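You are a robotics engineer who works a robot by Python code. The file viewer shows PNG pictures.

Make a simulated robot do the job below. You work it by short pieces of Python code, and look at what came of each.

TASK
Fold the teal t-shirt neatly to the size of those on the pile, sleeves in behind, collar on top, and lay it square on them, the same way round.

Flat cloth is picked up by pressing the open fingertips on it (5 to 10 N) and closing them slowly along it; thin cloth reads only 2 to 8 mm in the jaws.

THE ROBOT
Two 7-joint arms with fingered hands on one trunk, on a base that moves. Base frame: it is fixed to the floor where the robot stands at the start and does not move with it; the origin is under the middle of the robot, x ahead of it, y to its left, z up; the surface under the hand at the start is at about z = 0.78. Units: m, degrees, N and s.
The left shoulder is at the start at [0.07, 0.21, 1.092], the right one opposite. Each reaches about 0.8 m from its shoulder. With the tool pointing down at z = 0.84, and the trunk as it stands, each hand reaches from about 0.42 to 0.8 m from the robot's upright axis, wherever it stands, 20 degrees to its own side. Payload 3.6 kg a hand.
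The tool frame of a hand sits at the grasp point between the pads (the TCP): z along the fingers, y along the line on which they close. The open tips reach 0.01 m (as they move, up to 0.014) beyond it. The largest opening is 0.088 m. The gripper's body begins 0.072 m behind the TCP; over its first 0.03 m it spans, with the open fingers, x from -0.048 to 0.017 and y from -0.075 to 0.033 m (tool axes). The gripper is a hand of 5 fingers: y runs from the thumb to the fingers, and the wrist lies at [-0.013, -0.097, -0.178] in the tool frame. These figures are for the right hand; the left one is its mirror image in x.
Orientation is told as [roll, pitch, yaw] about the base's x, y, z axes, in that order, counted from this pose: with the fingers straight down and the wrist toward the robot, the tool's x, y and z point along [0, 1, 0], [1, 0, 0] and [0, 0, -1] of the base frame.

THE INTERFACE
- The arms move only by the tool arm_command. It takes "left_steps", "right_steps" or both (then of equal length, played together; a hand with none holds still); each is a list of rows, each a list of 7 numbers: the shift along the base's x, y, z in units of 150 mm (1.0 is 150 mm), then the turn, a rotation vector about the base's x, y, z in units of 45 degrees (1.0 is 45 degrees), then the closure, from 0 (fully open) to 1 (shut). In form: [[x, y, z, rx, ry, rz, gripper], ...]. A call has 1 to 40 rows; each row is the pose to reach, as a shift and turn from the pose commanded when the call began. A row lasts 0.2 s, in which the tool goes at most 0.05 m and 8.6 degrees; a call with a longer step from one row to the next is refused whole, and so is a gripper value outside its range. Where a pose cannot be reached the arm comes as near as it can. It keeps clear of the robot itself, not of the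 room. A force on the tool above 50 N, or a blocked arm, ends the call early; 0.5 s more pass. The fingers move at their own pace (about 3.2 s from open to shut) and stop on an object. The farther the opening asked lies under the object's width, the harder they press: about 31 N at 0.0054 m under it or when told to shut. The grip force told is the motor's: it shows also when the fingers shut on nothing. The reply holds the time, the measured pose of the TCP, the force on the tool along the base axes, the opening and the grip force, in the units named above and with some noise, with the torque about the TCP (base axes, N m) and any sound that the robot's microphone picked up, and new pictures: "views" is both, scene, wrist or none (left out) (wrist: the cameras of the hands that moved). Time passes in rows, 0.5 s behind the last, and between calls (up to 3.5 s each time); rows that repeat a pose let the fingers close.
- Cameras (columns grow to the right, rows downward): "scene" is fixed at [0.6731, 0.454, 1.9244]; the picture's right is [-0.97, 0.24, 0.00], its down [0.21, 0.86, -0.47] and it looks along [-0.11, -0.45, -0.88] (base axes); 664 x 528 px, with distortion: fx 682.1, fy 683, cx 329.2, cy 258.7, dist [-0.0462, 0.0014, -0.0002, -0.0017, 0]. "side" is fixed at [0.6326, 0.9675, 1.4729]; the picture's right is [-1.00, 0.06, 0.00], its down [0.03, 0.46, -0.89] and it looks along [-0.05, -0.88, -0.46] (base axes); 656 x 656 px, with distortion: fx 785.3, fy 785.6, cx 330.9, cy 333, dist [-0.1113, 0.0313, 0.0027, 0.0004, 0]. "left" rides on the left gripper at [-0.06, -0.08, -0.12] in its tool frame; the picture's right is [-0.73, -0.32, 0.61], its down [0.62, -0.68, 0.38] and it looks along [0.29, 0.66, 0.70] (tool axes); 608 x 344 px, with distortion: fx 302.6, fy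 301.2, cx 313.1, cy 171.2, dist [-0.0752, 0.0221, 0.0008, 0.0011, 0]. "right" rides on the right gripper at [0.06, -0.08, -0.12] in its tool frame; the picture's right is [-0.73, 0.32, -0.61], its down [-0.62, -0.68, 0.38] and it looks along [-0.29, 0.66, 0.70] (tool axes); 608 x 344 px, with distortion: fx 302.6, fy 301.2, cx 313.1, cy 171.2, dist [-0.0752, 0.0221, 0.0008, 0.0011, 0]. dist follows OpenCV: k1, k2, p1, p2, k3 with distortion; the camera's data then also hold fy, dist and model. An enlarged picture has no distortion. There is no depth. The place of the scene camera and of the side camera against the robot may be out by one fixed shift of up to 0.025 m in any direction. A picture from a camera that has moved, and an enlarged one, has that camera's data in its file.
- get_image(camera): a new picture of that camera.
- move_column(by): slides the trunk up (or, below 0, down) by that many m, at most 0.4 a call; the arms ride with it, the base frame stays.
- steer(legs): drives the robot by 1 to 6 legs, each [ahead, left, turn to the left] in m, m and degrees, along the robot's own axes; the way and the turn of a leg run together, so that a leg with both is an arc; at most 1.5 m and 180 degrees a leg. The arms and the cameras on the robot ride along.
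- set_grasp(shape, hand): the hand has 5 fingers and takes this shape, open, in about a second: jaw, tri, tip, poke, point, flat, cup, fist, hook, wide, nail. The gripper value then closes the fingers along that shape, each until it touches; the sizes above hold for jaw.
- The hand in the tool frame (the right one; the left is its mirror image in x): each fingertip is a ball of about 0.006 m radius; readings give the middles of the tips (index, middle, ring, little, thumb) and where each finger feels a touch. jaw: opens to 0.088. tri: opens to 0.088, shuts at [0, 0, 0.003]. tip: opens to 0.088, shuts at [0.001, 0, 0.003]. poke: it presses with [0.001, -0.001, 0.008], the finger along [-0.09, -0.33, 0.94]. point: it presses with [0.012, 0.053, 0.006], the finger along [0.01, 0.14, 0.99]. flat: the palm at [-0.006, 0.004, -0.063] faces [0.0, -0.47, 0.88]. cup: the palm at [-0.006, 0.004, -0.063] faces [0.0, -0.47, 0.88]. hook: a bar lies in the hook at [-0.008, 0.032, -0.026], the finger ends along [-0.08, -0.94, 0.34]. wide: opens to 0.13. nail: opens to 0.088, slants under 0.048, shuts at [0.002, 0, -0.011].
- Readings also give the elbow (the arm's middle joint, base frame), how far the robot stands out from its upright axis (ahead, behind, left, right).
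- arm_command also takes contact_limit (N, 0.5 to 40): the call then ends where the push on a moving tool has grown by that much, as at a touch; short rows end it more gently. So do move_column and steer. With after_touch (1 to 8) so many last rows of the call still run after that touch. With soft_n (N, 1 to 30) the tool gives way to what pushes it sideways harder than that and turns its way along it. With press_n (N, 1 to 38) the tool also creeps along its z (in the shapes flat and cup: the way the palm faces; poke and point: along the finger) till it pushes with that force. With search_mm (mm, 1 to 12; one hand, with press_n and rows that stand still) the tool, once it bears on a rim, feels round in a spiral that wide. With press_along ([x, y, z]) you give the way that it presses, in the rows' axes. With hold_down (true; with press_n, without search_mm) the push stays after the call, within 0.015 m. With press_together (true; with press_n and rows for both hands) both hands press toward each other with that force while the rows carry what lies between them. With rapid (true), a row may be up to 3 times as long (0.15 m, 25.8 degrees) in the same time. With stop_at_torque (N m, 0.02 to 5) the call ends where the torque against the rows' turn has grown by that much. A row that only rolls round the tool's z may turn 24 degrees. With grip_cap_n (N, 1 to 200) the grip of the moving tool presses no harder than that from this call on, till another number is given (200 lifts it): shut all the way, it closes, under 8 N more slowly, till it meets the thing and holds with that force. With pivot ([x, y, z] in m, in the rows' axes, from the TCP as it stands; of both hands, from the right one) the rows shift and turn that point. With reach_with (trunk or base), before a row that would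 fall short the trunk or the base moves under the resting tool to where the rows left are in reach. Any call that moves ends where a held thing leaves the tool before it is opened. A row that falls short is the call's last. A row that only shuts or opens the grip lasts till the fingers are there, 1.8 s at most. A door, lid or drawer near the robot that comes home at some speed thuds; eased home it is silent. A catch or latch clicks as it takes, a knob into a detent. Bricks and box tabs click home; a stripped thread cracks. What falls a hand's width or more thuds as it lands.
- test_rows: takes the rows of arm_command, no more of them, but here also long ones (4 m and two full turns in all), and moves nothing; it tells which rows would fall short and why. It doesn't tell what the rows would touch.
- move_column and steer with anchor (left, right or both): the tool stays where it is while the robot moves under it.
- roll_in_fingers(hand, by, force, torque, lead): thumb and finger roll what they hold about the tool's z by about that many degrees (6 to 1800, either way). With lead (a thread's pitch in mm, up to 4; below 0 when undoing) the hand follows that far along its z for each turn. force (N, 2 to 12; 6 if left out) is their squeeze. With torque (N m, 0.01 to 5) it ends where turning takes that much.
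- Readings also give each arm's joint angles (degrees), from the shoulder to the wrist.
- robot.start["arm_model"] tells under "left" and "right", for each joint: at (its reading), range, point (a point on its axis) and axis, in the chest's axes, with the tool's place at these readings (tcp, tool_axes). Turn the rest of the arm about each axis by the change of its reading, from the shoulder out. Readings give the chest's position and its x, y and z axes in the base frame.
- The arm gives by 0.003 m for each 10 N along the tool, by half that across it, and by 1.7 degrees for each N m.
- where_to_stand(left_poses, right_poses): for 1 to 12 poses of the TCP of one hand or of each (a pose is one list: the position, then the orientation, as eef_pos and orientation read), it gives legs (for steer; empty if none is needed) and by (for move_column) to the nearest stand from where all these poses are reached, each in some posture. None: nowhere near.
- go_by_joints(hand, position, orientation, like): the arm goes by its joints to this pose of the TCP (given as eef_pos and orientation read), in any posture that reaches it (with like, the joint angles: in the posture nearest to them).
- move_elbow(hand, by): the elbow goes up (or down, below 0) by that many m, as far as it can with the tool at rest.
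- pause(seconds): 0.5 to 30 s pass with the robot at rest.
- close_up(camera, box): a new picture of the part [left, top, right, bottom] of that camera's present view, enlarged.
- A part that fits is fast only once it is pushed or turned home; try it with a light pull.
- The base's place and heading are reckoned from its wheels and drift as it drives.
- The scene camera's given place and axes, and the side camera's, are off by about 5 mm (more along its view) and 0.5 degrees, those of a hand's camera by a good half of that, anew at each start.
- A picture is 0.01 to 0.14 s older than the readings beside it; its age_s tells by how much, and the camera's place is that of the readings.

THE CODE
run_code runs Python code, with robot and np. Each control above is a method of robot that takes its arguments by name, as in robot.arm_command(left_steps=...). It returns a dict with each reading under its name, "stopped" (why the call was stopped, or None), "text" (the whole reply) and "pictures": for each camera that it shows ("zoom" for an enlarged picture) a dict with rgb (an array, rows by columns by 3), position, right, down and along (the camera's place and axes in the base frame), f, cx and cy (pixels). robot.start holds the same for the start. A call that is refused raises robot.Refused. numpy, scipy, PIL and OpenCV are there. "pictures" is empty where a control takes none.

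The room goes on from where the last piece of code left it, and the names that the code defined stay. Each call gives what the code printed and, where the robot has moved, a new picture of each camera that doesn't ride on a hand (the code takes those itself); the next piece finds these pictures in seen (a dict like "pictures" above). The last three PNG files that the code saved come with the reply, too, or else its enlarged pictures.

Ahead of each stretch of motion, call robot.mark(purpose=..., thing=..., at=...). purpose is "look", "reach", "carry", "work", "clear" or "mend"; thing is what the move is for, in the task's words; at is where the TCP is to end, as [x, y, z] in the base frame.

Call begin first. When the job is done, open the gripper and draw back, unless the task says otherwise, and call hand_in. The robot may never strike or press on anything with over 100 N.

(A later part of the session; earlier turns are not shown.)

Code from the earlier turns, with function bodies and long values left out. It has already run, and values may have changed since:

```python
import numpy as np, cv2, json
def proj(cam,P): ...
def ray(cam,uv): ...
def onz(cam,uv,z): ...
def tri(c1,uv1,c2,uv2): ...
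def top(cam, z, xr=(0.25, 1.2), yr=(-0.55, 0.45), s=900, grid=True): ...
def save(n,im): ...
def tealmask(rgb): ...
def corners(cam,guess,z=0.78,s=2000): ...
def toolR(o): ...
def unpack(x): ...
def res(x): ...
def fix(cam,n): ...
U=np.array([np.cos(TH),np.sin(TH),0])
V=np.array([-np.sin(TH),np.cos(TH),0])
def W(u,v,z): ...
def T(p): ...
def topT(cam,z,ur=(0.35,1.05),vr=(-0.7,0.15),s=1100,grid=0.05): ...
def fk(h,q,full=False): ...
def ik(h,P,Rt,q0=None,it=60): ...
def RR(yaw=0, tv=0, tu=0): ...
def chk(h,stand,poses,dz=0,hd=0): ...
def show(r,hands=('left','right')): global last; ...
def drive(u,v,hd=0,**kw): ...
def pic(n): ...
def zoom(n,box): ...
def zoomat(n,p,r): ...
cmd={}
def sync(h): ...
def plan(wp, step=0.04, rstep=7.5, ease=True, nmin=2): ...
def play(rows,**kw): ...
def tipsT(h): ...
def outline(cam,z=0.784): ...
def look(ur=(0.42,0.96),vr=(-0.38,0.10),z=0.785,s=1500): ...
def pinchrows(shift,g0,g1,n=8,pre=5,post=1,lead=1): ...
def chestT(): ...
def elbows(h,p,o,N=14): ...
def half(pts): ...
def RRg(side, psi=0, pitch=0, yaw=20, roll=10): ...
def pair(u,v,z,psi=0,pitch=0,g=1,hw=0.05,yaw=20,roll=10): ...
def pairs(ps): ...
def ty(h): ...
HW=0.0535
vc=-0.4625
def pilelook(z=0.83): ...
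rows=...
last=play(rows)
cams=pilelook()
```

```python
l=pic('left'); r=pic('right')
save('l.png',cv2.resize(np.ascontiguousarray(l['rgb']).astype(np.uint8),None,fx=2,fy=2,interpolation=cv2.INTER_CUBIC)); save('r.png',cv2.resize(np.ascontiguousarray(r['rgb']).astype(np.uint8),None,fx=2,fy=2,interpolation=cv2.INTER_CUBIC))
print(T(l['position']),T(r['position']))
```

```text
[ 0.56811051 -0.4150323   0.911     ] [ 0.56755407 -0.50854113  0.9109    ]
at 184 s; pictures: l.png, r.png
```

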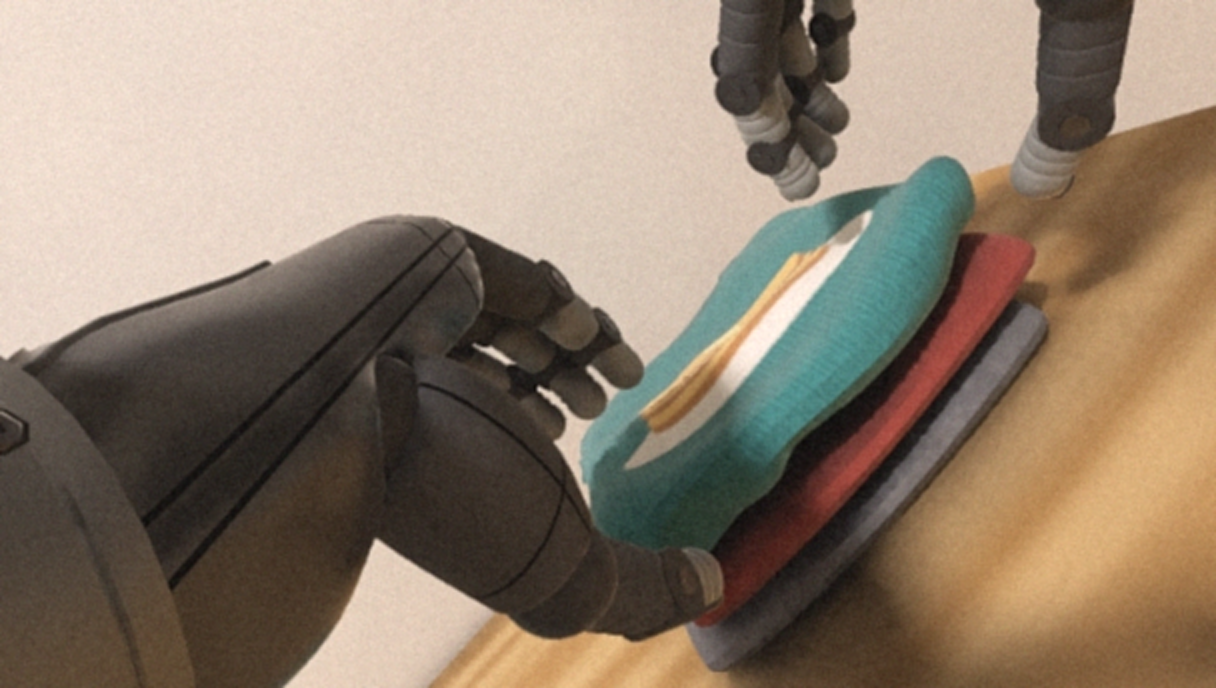

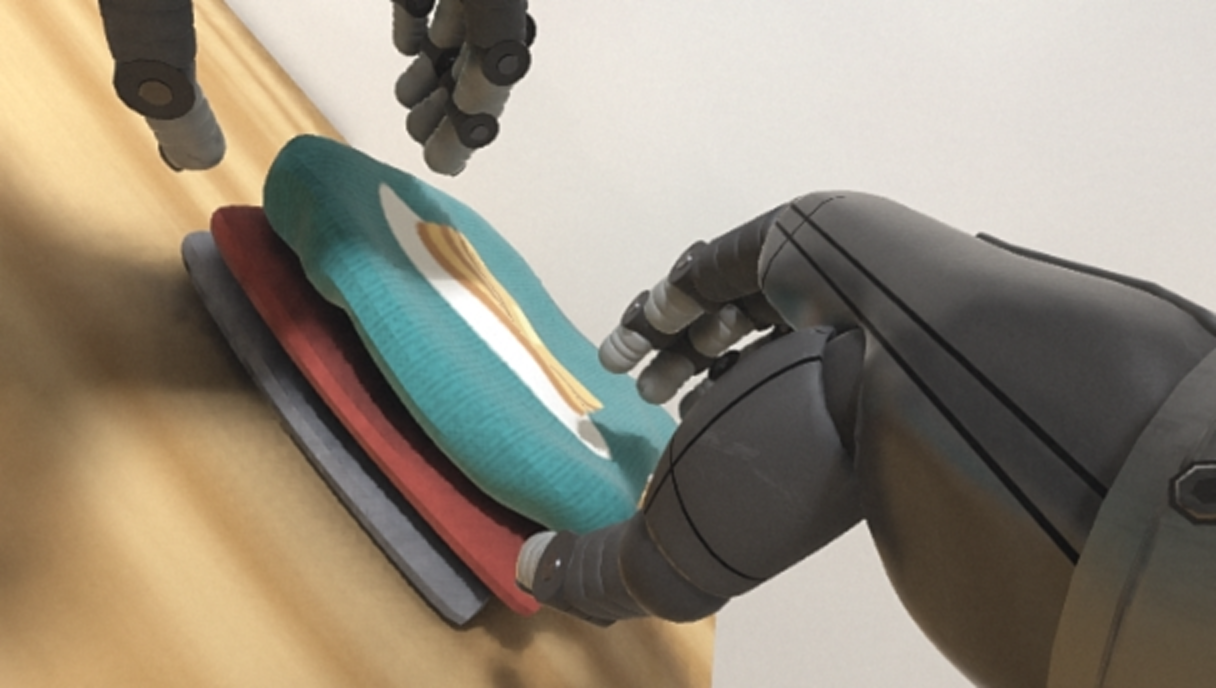

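```python
a,b=cams
pts={'butter':((319,215),(339,272)),'collarR':((78,257),(66,294)),'collarL':((141,410),(71,405)),'neckfront':((223,268),(218,290)),'plateL':((425,262),(450,301)),'plateR':((351,92),(416,193))}
for k,(p,q) in pts.items():
    r=tri(a,p,b,q); 
    try: print(k,T(r[0]).round(4),r[1])
    except Exception as e: print(k,r)
out=[]
for z in (0.835,0.845,0.855,0.865):
    A=topT(a,z,(0.69,0.95),(-0.58,-0.36),1500,0); B=topT(b,z,(0.69,0.95),(-0.58,-0.36),1500,0)
    out.append((A//2+B//2))
save('z.png',np.hstack(out))
```

```text
butter [ 0.8057 -0.465   0.8414] 2.260398540132228e-06
collarR [ 0.9267 -0.5208  0.8254] 0.0003483846212650918
collarL [ 0.9322 -0.4198  0.8227] 0.0005849309160575413
neckfront [ 0.8613 -0.4599  0.8458] 0.0009432598730164
plateL [ 0.7671 -0.4032  0.8501] 0.005371797223271368
plateR [ 0.7591 -0.5231  0.8466] 0.00010201494293569296
at 184 s; pictures: z.png
```

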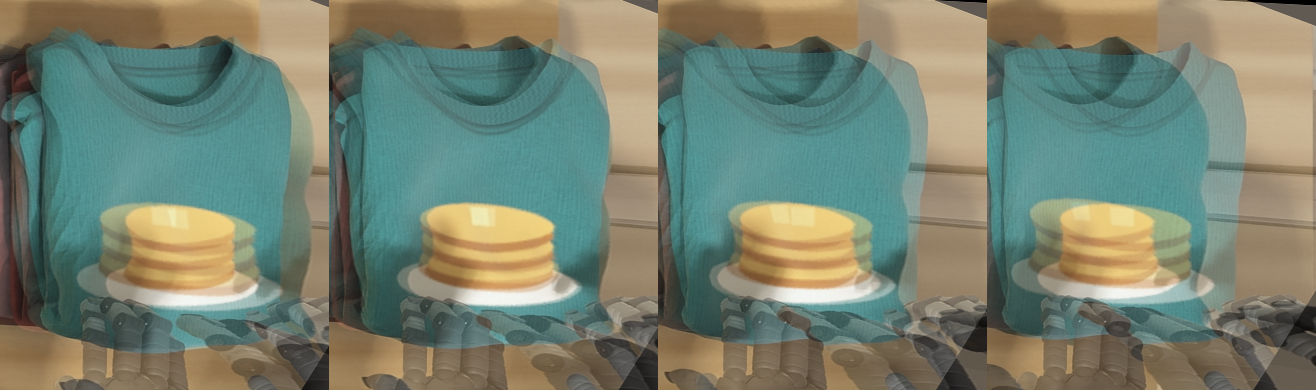

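```python
l=pic('left'); r=pic('right')
for k,c1,p,c2,q in [('Rcorner l-side',l,(940/2,157/2),b,(466,166)),('Rcorner l-scene',l,(962/2,180/2),a,(408,58)),('Lcorner r-scene',r,(295/2,137/2),a,(497,225)),('plateR',l,(868/2,212/2),a,(351,92)),('plateL',r,(382/2,185/2),a,(425,262))]:
    x=tri(c1,p,c2,q); print(k,T(x[0]).round(4),round(x[1],4))
def front(cam,u,vr=(-0.58,-0.35),zr=(0.77,0.89),s=2800):
    vv=vr[1]-np.arange(int((vr[1]-vr[0])*s))/s; zz=zr[1]-np.arange(int((zr[1]-zr[0])*s))/s
    P=u*U+vv[None,:,None]*V+zz[:,None,None]*np.array([0,0,1.])
    uv=proj(cam,P).astype(np.float32); im=cv2.remap(np.ascontiguousarray(cam['rgb']).astype(np.uint8),uv[...,0],uv[...,1],cv2.INTER_CUBIC)
    for z in np.arange(0.78,0.89,0.02):
        y=int((zr[1]-z)*s); cv2.line(im,(0,y),(im.shape[1],y),(255,255,255),1); cv2.putText(im,'%.2f'%z,(2,y-2),0,0.4,(0,0,160),1)
    for v in np.arange(-0.56,-0.35,0.02):
        x=int((vr[1]-v)*s); cv2.line(im,(x,0),(x,im.shape[0]),(255,255,255),1); cv2.putText(im,'%.2f'%v,(x+1,12),0,0.38,(0,0,160),1)
    return im
save('f.png',np.hstack([front(l,0.73),front(r,0.73)]))
```

```text
Rcorner l-side [ 0.7317 -0.5346  0.85  ] 0.002
Rcorner l-scene [ 0.723  -0.5287  0.8428] 0.0007
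Lcorner r-scene [ 0.7234 -0.3941  0.8553] 0.0147
plateR [ 0.7595 -0.5214  0.8462] 0.0034
plateL [ 0.7665 -0.3973  0.8512] 0.0121
at 184 s; pictures: f.png
```

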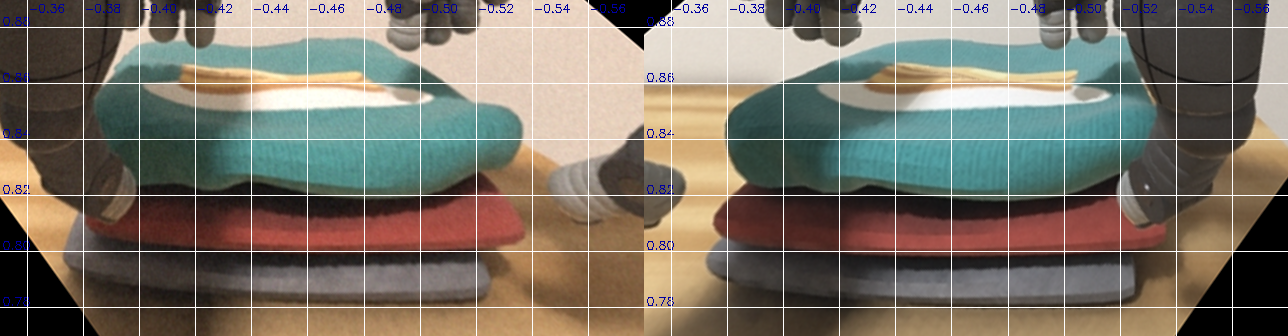

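```python
robot.mark(purpose='clear',thing='teal t-shirt',at=W(0.64,vc,0.97).tolist())
rows=plan(pairs([pair(0.69,vc,0.90,0,-28,0.25,0.07),pair(0.64,vc,0.97,0,-18,0,0.13)]),step=0.022)
t=robot.test_rows(**rows); print(len(rows['left_steps']),t['text'][:400])
```

```text
7 every row is in reach
left fingertips at the last pose, as now bent (base frame): [[0.74, -0.12, 0.978], [0.741, -0.106, 0.978], [0.741, -0.092, 0.98], [0.74, -0.078, 0.989], [0.683, -0.112, 0.958]]
right fingertips at the last pose, as now bent (base frame): [[0.813, -0.338, 0.977], [0.823, -0.349, 0.977], [0.831, -0.36, 0.979], [0.839, -0.37, 0.989], [0.772, -0.378, 0.957]]
at 184 s; pictures: scene, side
```

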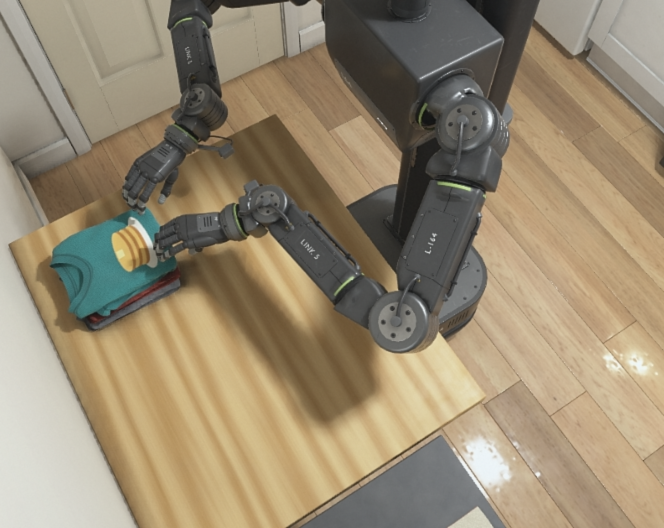

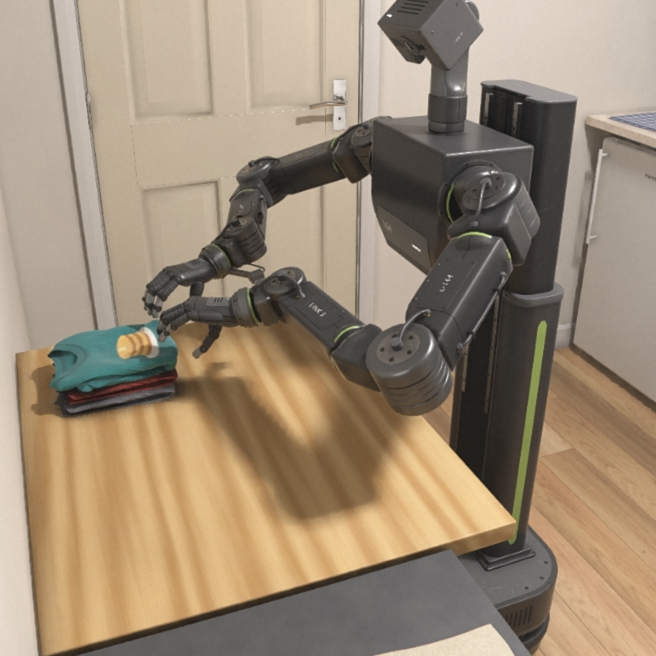

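```python
last=play(rows)
print(last['left_elbow'],last['right_elbow'])
a,b=pilelook(0.84)
l=pic('left'); r=pic('right')
save('t.png',np.hstack([cv2.resize(np.ascontiguousarray(x['rgb']).astype(np.uint8),None,fx=1.3,fy=1.3,interpolation=cv2.INTER_CUBIC) for x in (l,r)]))
```

```text
t 185.8 stopped None base [0.3071, -0.3416, 18.2] chest [0.3105, -0.3394, 1.0915]
left uvz [ 0.6387 -0.3316  0.9708] ori [-23.3 -18.  -10.3] F [ 0.8  0.4 -1.1] w 0.0881 gf 0.1 q [74.8, 55.0, -70.9, 141.8, 38.8, -72.9, 67.6]
right uvz [ 0.6397 -0.592   0.9695] ori [ 22.9 -17.9  10.8] F [ 0.1 -1.6 -0.6] w 0.0881 gf 0.1 q [74.6, 75.4, -71.0, 142.0, 46.9, -55.1, 58.3]
[0.418, 0.167, 1.049] [0.63, -0.76, 1.073]
at 186 s; pictures: scene, side, top.png, s.png, t.png
```

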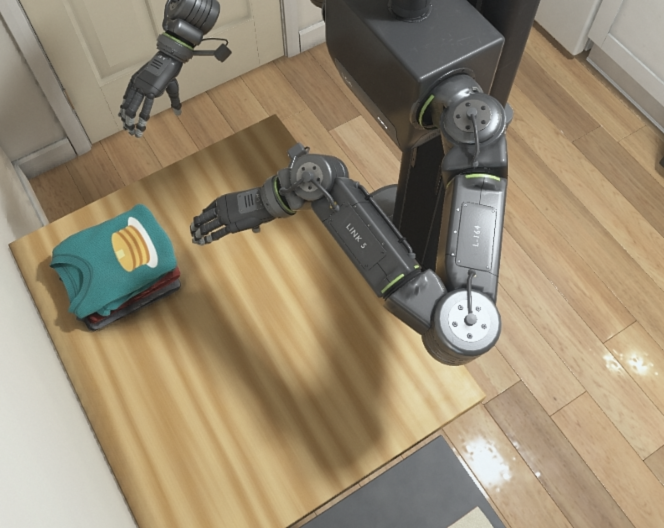

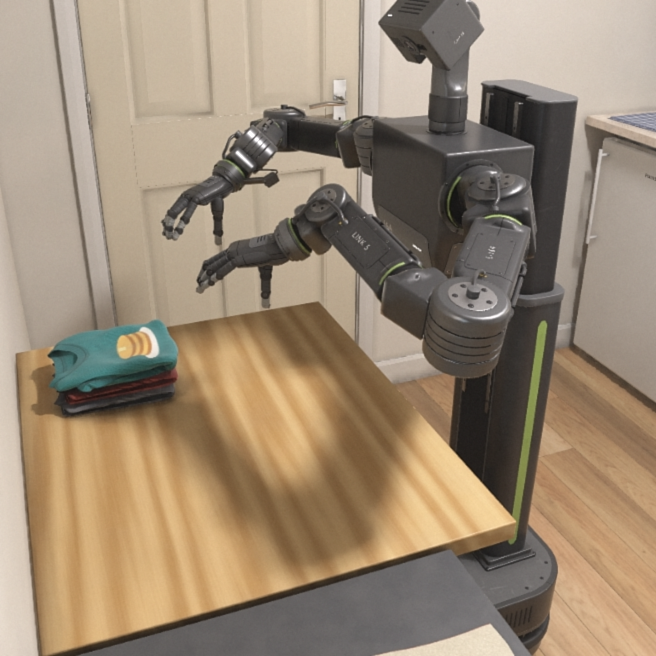

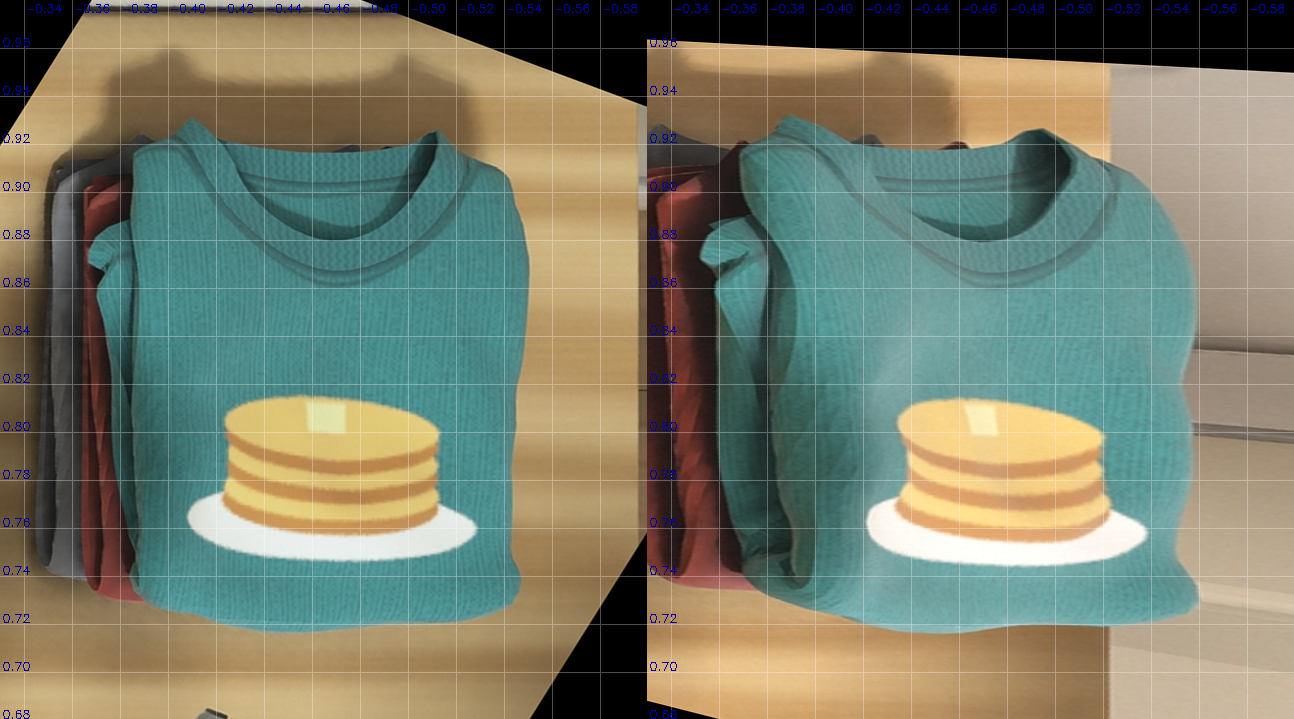

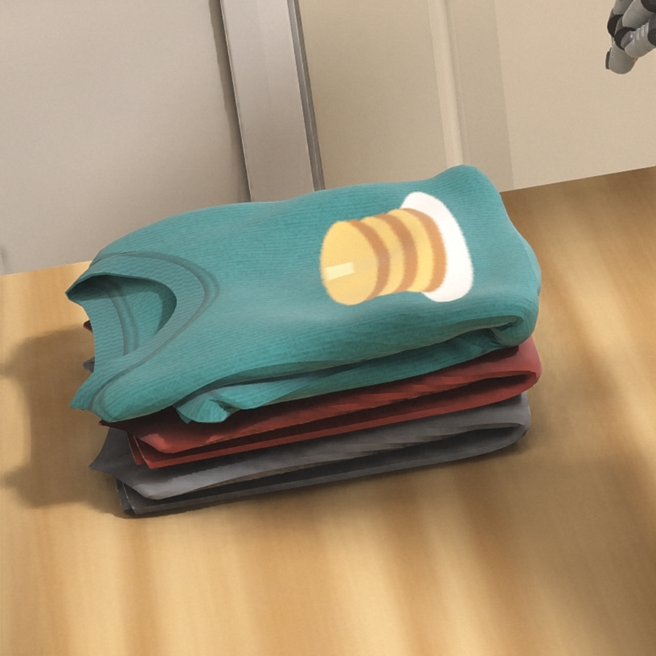

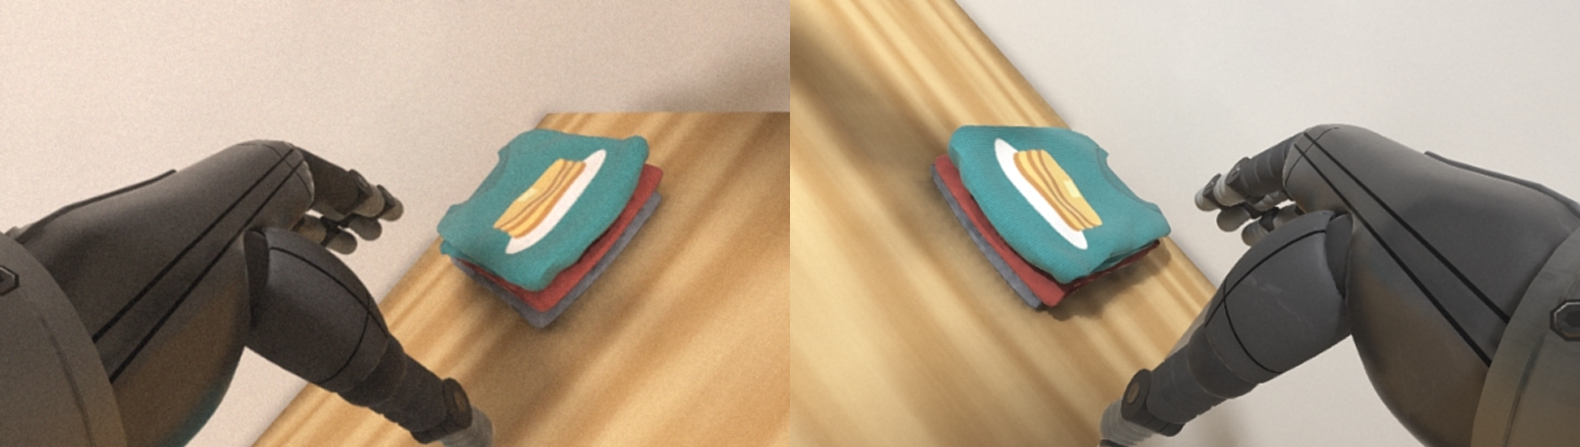

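```python
zr=zoom('right',[80,70,330,250]); zl=zoom('left',[310,80,560,260])
save('zr.png',zr['rgb']); save('zl.png',zl['rgb'])
```

```text
at 186 s; pictures: zr.png, zl.png
```

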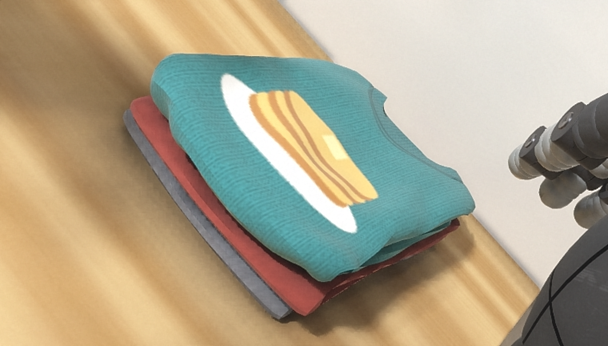

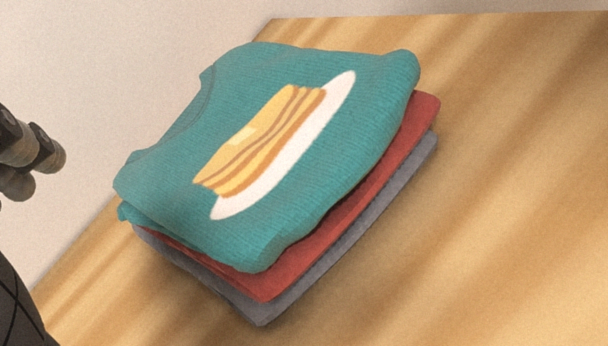

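Request:
hand_in()

```text
Handed in.
```

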